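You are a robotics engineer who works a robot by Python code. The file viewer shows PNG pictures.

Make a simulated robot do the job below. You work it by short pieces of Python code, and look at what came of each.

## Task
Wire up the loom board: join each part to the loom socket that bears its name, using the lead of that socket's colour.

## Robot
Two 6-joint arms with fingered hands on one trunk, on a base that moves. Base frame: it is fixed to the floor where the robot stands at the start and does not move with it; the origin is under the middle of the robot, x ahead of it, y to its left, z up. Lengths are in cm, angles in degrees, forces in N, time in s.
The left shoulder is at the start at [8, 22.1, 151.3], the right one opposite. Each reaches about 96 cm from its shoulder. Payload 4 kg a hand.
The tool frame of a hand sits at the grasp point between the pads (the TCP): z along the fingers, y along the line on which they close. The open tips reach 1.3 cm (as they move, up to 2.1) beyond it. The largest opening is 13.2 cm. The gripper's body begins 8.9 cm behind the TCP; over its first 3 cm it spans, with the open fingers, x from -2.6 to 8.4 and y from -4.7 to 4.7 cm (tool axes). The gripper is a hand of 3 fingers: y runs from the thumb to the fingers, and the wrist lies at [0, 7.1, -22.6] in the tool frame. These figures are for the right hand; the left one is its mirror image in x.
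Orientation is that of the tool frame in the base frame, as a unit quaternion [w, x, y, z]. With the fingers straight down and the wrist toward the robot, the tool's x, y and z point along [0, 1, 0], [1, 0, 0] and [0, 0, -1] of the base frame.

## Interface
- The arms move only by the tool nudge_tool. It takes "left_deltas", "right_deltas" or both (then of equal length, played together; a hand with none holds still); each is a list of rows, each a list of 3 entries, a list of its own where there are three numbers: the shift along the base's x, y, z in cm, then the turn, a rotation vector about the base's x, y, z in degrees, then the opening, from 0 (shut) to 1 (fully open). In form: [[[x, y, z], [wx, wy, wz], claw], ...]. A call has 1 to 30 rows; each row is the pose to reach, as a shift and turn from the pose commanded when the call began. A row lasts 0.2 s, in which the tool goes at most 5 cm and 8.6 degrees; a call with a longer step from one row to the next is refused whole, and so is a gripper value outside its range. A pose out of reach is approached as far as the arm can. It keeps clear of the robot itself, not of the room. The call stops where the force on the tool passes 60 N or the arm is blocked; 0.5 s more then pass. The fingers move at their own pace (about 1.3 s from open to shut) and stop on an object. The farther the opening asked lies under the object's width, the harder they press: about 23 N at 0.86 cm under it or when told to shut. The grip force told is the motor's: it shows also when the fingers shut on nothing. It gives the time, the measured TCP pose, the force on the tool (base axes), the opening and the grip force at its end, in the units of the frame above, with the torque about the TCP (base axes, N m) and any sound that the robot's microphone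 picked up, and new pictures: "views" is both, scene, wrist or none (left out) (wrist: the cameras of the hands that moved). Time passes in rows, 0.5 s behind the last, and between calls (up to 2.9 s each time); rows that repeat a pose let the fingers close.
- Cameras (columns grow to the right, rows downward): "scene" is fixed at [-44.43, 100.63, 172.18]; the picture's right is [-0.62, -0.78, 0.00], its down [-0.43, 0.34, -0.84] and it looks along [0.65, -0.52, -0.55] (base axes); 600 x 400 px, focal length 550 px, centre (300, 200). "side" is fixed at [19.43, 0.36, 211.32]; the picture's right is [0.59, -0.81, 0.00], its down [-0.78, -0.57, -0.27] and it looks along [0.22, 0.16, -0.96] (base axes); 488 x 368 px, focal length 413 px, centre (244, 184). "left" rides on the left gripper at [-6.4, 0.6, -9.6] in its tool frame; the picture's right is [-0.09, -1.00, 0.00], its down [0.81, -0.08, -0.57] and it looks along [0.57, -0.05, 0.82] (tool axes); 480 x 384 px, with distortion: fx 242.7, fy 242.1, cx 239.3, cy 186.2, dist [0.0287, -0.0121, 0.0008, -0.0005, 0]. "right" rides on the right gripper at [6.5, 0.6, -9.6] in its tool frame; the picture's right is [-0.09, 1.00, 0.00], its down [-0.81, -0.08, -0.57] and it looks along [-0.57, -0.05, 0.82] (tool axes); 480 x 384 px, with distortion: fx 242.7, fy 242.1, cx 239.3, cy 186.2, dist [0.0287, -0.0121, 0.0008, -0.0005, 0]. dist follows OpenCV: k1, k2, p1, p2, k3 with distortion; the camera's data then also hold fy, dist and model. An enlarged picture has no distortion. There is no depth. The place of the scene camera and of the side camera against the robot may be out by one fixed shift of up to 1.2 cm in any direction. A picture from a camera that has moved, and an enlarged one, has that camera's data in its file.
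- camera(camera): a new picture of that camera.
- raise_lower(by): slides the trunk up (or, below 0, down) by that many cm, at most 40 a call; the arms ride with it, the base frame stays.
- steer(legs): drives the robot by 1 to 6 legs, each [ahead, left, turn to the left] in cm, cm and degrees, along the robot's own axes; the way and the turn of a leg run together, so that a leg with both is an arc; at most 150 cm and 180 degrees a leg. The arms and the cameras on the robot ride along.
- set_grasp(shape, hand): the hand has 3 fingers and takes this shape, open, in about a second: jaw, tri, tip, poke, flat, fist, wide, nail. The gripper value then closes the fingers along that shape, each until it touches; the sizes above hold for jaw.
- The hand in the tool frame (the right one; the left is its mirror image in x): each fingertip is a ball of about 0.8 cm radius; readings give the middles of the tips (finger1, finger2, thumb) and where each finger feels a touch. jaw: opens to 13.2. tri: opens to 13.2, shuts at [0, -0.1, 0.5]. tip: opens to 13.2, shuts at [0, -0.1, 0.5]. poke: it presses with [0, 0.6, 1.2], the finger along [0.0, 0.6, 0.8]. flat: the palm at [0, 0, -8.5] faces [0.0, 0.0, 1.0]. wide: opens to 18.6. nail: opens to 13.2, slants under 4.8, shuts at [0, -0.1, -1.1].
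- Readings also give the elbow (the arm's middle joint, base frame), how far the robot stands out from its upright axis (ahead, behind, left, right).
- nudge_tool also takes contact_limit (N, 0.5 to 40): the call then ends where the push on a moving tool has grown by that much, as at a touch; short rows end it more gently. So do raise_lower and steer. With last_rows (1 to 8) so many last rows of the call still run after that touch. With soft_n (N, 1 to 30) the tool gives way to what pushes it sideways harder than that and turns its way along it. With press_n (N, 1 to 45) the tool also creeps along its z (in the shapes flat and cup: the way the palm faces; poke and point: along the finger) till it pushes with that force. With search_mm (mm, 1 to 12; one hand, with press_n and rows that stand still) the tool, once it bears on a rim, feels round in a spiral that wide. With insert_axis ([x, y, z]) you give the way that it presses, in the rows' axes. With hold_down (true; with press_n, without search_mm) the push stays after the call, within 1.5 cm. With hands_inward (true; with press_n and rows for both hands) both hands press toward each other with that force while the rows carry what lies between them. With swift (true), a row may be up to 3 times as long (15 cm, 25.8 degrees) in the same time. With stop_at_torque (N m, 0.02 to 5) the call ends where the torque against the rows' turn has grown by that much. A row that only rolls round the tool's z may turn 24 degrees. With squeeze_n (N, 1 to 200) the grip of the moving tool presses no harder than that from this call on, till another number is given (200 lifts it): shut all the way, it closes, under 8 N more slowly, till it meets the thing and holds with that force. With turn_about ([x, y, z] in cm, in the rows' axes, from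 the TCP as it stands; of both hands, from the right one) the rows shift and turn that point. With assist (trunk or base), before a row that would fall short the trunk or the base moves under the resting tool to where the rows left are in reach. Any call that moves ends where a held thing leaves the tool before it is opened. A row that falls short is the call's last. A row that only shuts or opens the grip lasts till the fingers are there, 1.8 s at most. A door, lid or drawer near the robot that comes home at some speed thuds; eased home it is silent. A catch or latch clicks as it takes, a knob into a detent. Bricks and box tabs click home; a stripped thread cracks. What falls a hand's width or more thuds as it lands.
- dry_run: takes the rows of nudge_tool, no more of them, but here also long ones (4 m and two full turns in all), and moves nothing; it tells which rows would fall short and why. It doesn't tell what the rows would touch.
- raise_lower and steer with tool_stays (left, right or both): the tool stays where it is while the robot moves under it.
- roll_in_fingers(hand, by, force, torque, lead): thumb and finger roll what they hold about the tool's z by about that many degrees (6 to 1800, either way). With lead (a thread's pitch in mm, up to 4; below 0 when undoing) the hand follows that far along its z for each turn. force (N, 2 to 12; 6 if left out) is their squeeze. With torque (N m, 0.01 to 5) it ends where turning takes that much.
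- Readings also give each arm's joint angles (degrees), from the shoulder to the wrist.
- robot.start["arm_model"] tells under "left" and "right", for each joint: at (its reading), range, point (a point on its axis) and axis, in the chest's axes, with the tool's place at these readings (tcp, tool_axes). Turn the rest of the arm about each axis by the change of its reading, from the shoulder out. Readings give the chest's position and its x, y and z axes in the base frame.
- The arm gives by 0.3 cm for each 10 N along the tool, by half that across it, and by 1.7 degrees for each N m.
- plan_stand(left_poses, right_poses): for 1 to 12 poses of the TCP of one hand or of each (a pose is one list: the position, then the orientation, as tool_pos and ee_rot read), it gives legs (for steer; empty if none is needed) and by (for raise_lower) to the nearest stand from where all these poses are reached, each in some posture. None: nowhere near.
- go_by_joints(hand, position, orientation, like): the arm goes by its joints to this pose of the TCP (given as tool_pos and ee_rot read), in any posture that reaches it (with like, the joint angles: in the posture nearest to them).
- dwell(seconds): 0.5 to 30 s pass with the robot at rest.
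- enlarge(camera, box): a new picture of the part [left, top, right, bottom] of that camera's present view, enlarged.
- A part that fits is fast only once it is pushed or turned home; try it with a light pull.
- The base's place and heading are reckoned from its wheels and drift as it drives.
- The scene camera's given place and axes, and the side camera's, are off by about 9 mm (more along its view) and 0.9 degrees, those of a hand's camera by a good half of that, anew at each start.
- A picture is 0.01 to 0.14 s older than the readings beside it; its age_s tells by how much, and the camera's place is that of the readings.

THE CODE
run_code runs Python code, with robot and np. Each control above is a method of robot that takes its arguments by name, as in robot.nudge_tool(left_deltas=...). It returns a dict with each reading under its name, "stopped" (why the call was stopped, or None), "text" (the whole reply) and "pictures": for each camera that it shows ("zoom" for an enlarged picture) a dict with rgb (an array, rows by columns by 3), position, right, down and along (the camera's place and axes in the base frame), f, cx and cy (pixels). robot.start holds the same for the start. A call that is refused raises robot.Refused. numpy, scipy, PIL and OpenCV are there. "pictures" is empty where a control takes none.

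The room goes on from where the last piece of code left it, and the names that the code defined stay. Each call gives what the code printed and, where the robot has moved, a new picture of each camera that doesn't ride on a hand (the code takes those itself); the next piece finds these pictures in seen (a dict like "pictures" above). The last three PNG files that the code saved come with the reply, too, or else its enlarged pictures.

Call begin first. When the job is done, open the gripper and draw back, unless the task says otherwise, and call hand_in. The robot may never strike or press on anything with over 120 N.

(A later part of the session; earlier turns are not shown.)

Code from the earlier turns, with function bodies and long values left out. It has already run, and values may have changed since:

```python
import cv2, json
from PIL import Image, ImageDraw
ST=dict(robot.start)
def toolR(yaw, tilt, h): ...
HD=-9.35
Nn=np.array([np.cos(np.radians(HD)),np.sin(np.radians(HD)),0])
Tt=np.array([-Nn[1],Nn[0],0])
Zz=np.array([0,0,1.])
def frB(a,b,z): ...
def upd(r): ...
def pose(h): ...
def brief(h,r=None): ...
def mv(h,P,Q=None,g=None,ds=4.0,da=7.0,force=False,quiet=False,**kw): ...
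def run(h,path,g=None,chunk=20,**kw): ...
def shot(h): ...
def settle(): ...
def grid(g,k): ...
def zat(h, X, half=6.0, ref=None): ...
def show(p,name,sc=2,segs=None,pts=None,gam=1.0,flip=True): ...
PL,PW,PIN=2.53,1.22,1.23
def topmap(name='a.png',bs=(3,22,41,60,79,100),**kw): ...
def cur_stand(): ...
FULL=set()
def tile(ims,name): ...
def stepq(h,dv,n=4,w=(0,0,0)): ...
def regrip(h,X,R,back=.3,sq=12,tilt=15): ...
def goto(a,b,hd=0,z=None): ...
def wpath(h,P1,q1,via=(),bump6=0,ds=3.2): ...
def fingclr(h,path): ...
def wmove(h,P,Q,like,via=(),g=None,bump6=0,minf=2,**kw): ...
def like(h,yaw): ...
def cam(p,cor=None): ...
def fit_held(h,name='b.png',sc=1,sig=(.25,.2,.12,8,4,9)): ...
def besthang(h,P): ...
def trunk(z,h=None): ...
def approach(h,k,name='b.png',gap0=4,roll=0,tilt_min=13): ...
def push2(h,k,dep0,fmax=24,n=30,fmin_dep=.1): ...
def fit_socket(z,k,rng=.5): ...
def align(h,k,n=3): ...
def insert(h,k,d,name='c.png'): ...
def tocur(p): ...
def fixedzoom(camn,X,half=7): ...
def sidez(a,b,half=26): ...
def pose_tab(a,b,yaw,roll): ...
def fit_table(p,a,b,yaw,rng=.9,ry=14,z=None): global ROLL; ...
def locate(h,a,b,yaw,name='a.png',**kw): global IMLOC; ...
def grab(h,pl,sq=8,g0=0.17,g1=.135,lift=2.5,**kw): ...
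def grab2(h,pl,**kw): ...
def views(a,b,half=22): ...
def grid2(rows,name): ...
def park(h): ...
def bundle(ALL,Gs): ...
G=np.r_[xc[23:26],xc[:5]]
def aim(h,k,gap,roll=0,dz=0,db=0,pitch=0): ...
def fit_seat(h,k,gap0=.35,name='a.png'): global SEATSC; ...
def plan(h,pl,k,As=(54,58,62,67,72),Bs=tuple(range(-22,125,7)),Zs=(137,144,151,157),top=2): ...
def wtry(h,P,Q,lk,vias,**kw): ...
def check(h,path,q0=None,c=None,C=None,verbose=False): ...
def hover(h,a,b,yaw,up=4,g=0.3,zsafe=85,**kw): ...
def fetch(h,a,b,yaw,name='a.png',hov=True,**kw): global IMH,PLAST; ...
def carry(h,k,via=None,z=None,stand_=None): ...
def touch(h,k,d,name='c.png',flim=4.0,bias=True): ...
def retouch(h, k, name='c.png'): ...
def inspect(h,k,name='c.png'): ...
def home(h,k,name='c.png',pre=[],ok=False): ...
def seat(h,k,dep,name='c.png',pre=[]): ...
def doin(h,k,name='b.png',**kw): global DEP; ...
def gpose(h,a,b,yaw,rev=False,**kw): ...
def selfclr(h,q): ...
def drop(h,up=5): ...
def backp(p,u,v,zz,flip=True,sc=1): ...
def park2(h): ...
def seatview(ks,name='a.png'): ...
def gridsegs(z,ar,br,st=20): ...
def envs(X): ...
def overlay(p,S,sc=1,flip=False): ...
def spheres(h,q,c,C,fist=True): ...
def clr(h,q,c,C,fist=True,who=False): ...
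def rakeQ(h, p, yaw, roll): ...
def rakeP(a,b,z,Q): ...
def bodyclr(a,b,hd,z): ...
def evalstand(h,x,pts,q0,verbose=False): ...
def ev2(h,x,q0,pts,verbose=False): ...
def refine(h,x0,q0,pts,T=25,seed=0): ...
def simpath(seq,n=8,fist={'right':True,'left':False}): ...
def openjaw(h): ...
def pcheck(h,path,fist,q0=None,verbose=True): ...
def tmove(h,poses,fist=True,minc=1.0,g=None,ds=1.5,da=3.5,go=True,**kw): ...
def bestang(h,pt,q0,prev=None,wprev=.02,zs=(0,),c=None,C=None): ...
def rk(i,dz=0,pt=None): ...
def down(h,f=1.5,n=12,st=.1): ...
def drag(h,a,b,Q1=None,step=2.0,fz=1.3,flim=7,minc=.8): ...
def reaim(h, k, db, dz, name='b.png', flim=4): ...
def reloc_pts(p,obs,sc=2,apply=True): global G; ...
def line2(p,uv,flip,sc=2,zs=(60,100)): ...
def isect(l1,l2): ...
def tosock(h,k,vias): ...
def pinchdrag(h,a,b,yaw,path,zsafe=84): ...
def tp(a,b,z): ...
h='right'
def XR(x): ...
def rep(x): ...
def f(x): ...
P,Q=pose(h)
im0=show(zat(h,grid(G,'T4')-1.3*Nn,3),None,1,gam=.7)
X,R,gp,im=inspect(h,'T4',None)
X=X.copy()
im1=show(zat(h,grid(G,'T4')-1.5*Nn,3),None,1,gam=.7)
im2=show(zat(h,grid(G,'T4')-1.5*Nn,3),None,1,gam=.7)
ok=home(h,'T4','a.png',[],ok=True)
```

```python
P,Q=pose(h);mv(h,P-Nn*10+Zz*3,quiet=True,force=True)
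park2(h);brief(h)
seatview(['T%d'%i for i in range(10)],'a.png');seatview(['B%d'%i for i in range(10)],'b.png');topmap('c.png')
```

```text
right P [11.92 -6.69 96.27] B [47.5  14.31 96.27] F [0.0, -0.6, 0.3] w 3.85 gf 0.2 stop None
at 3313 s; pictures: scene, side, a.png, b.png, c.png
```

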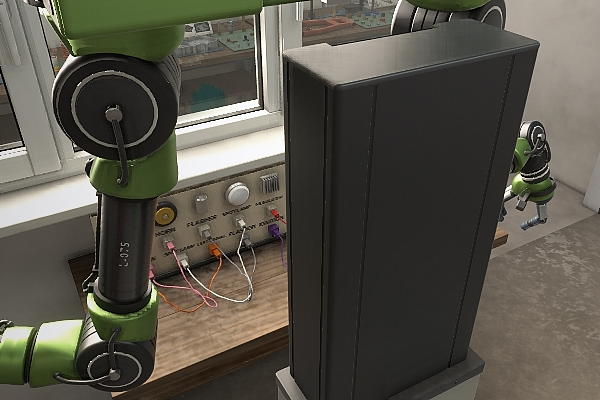

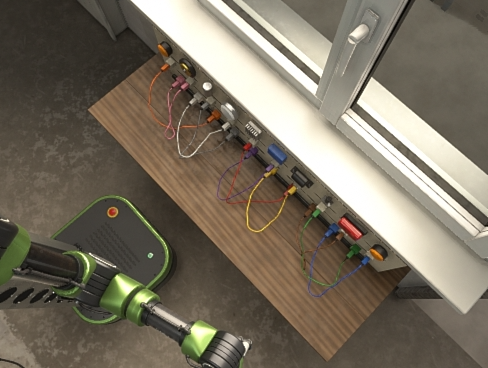

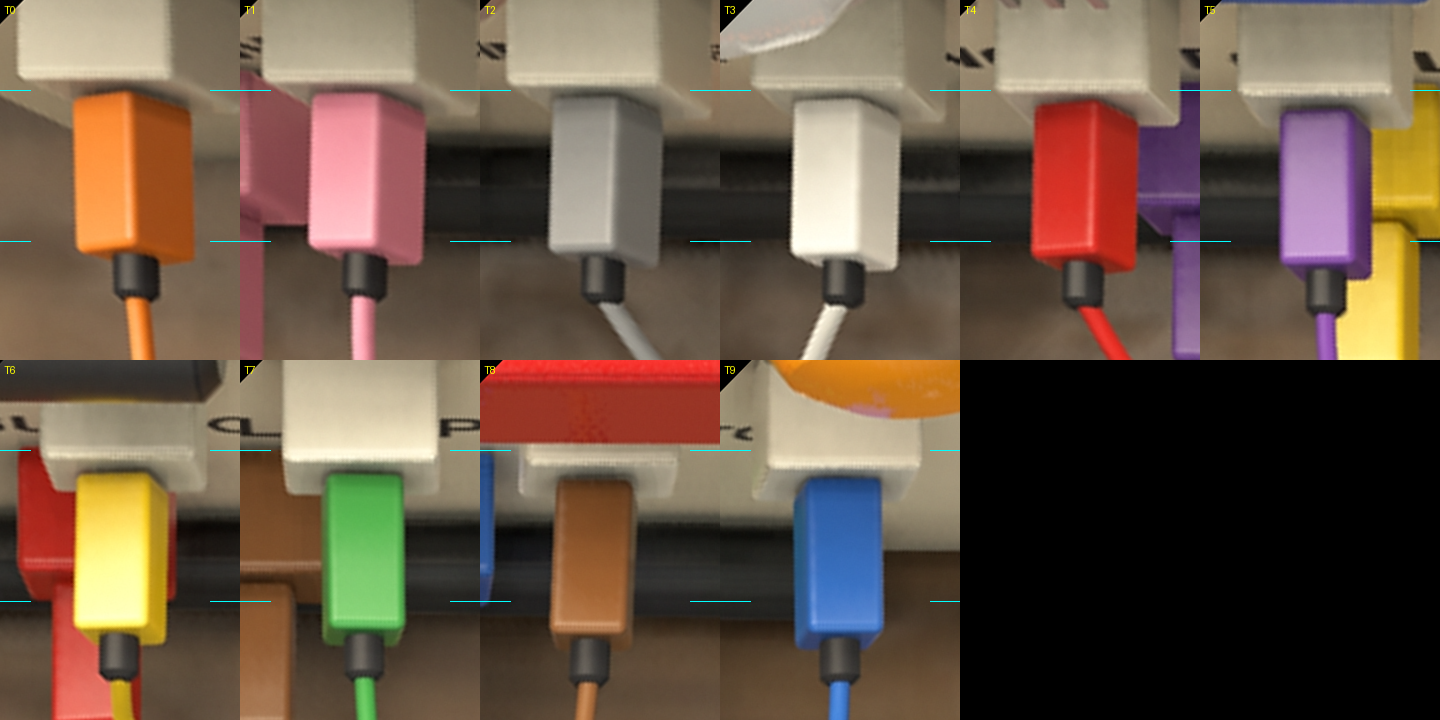

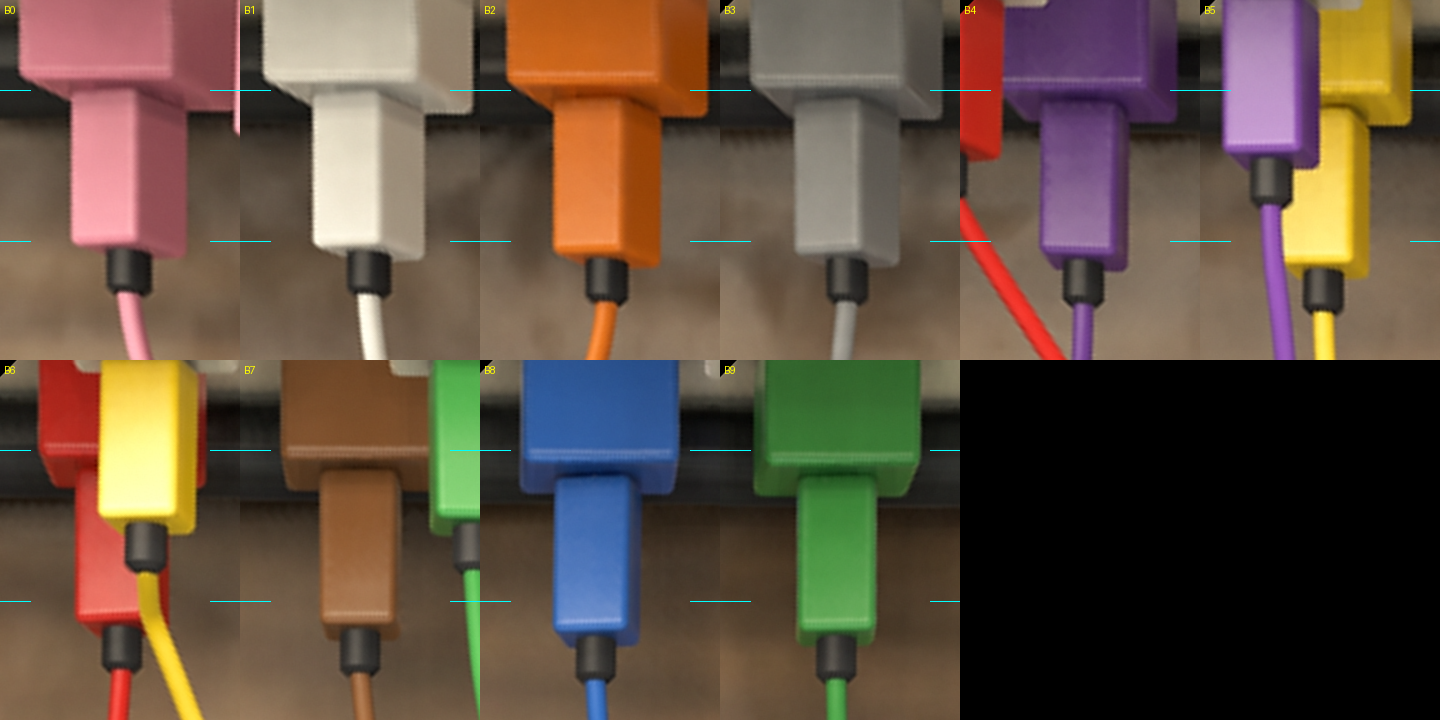

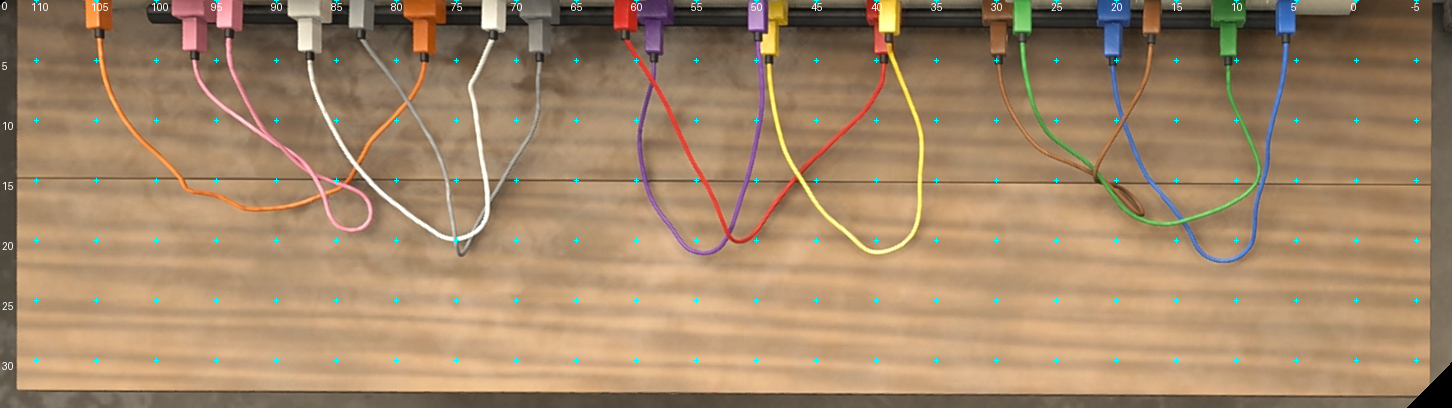

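```python
def front(z,b0,b1,s=22,z0=75.5,z1=97,a=1.0):
    zz,bb=np.meshgrid(np.arange(z1,z0,-1/s),np.arange(b1,b0,-1/s),indexing='ij')
    O=frB(a,0,0);W=O[None,None]+bb[...,None]*Tt+zz[...,None]*Zz
    d=W-np.array(z['position']);dz=d@np.array(z['along']);u=z['cx']+z['f']*(d@np.array(z['right']))/dz;v=z['cy']+z['f']*(d@np.array(z['down']))/dz
    return Image.fromarray(cv2.remap(z['rgb'],u.astype('f4'),v.astype('f4'),cv2.INTER_CUBIC))
z=fixedzoom('scene',frB(1,90,85),16);z2=fixedzoom('scene',frB(1,68,85),14)
tile([show(z,None,1,gam=.8),show(z2,None,1,gam=.8)],'a.png')
print(cur_stand())
ims=[]
for b in (22,):
    wtry(h,frB(30,b+8,93),toolR(HD,35,h),like(h,0),[[]],g=1.0);settle()
    ims.append(show(shot(h),'b.png',2,gam=.8))
brief(h)
```

```text
(np.float64(69.71206955153524), np.float64(79.80690073301608), np.float64(-0.07769308510657158), np.float64(151.4))
right P [30.77  7.76 93.2 ] B [29.79 30.14 93.2 ] F [-0.7, 0.0, 0.1] w 13.13 gf 0.0 stop None
at 3317 s; pictures: scene, side, a.png, b.png
```

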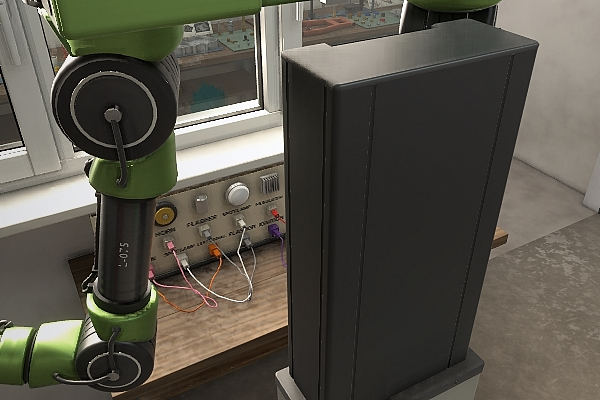

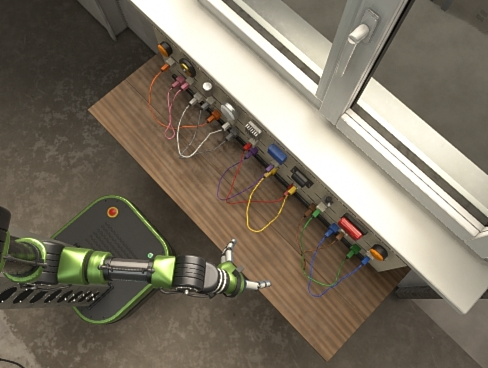

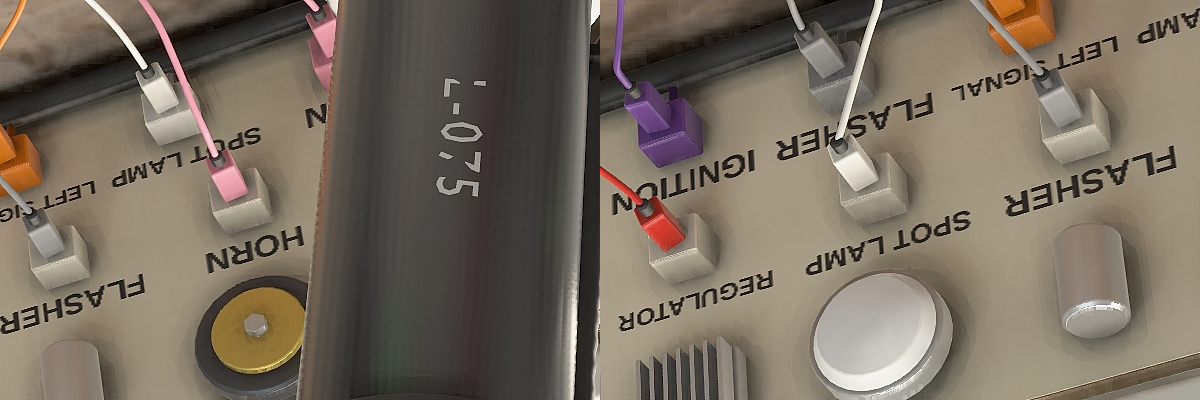

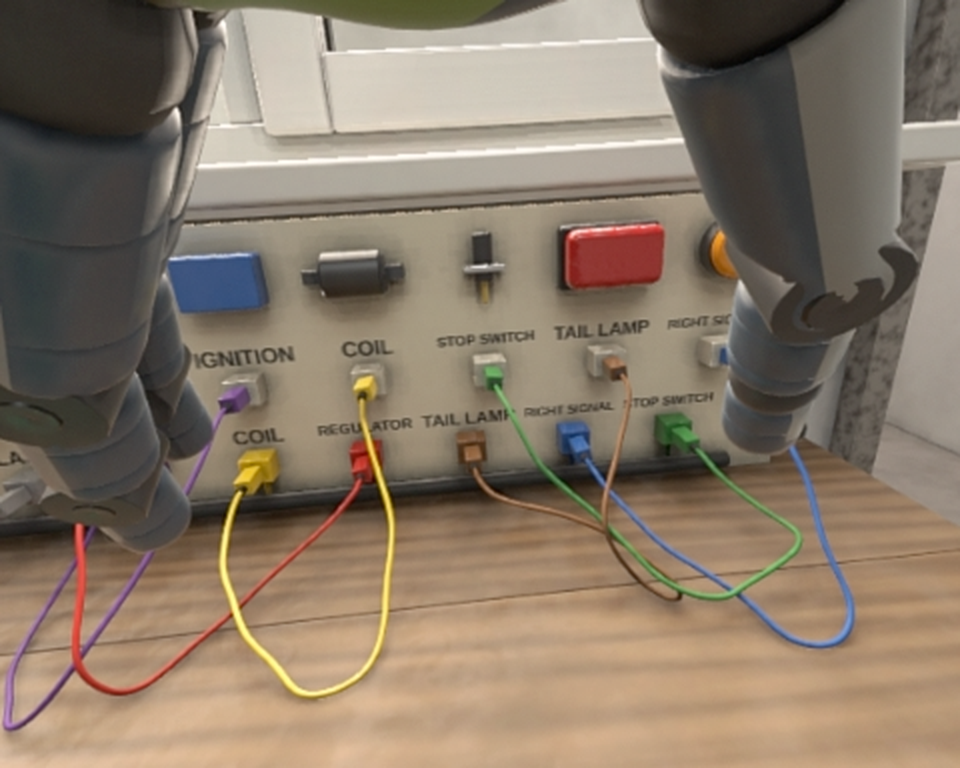

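```python
park2(h)
for hh in('right','left'):
    run(hh,[pose(hh)]*2,1.0);brief(hh)
goto(76,52,0,None)
upd(robot.dwell(seconds=5))
z=fixedzoom('scene',frB(1,88,85),17);Image.fromarray(z['rgb']).resize((1200,800)).save('a.png')
topmap('b.png')
seatview(['T%d'%i for i in range(10)]+['B%d'%i for i in range(10)],'c.png')
```

```text
right P [11.94 -6.7  96.57] B [47.48 14.3  96.57] F [0.5, -0.1, 0.2] w 12.98 gf 0.1 stop None
left P [ 21.65 123.61  97.03] B [ 47.59 144.97  97.03] F [-0.1, 0.4, -0.2] w 13.22 gf 0.0 stop None
stand [ 76.1  52.1   0.3 151.5]
at 3330 s; pictures: scene, side, a.png, b.png, c.png
```

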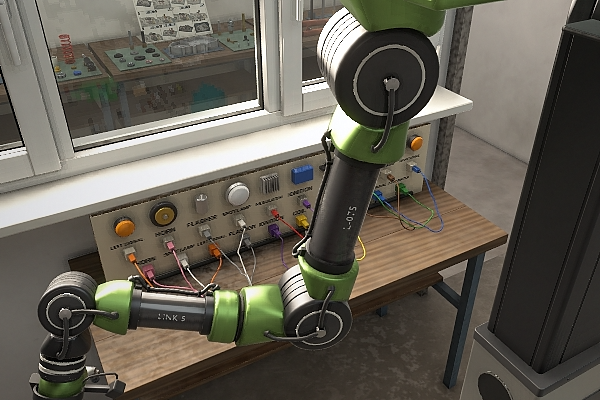

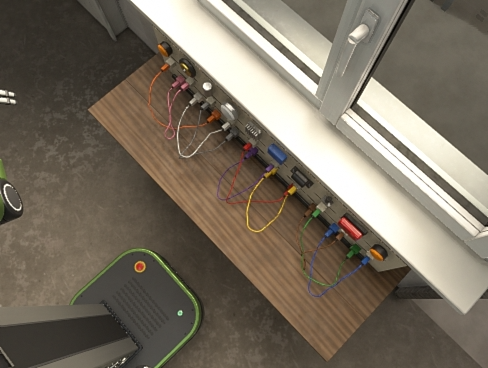

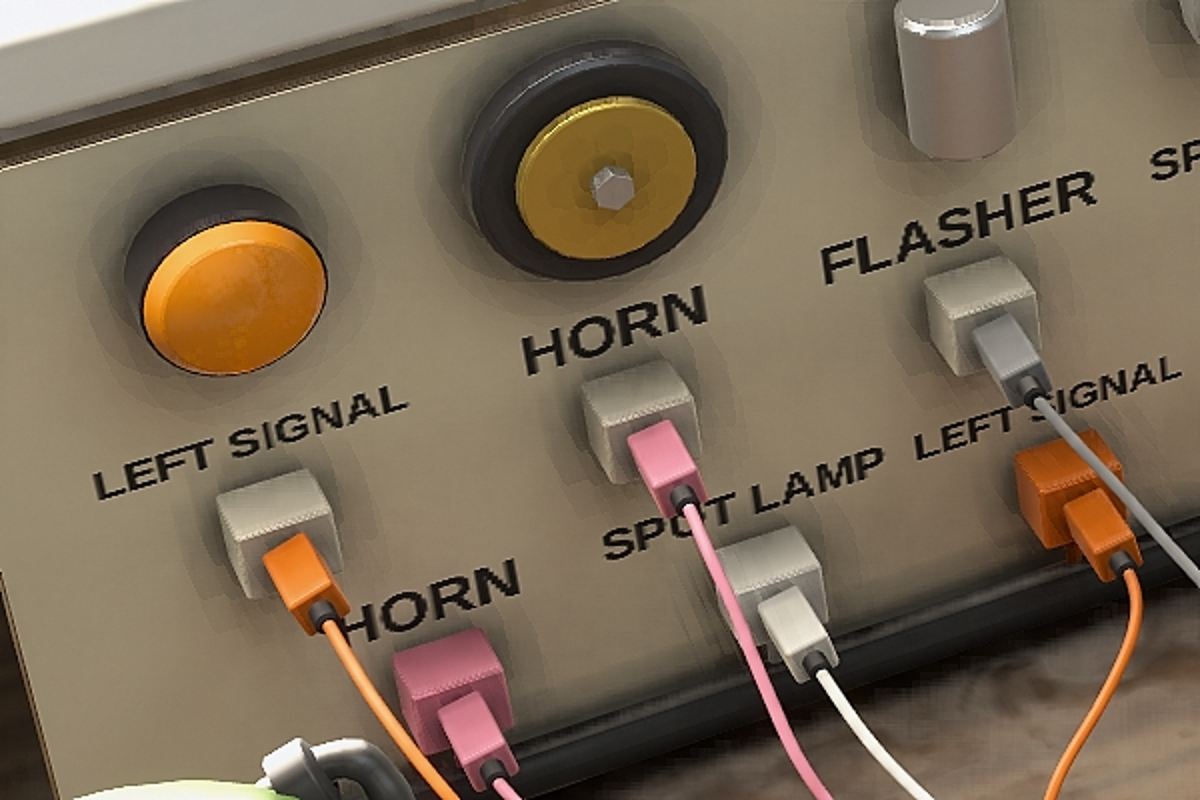

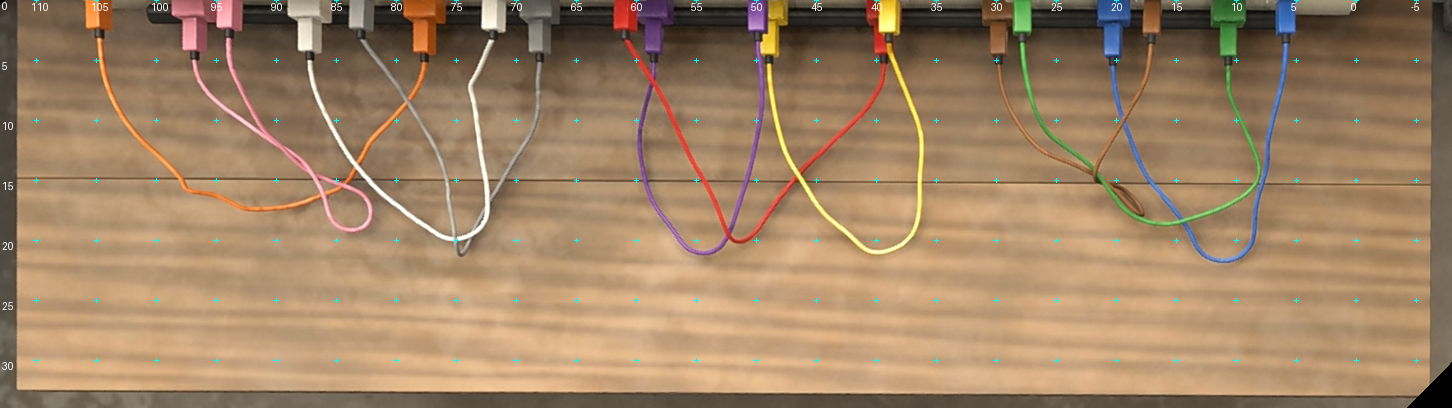

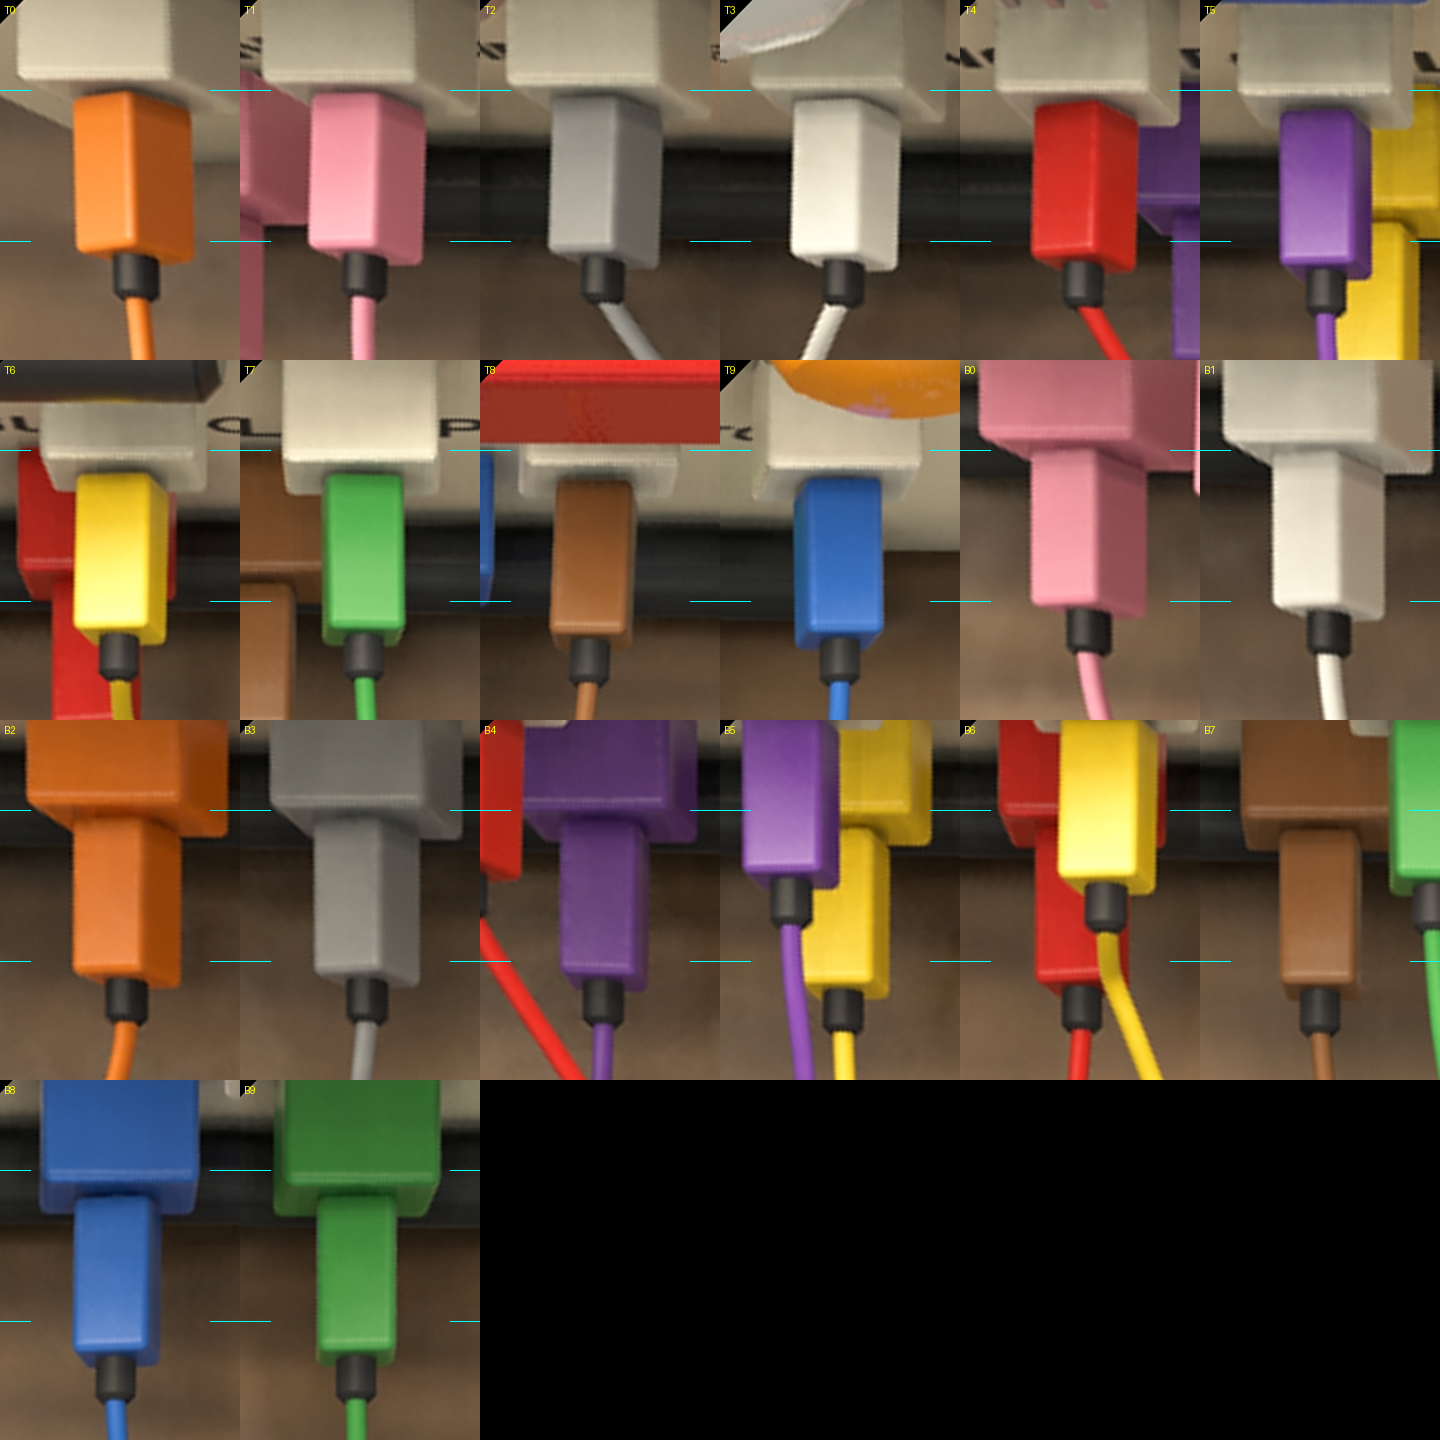

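Request:
hand_in()

```text
Handed in.
```

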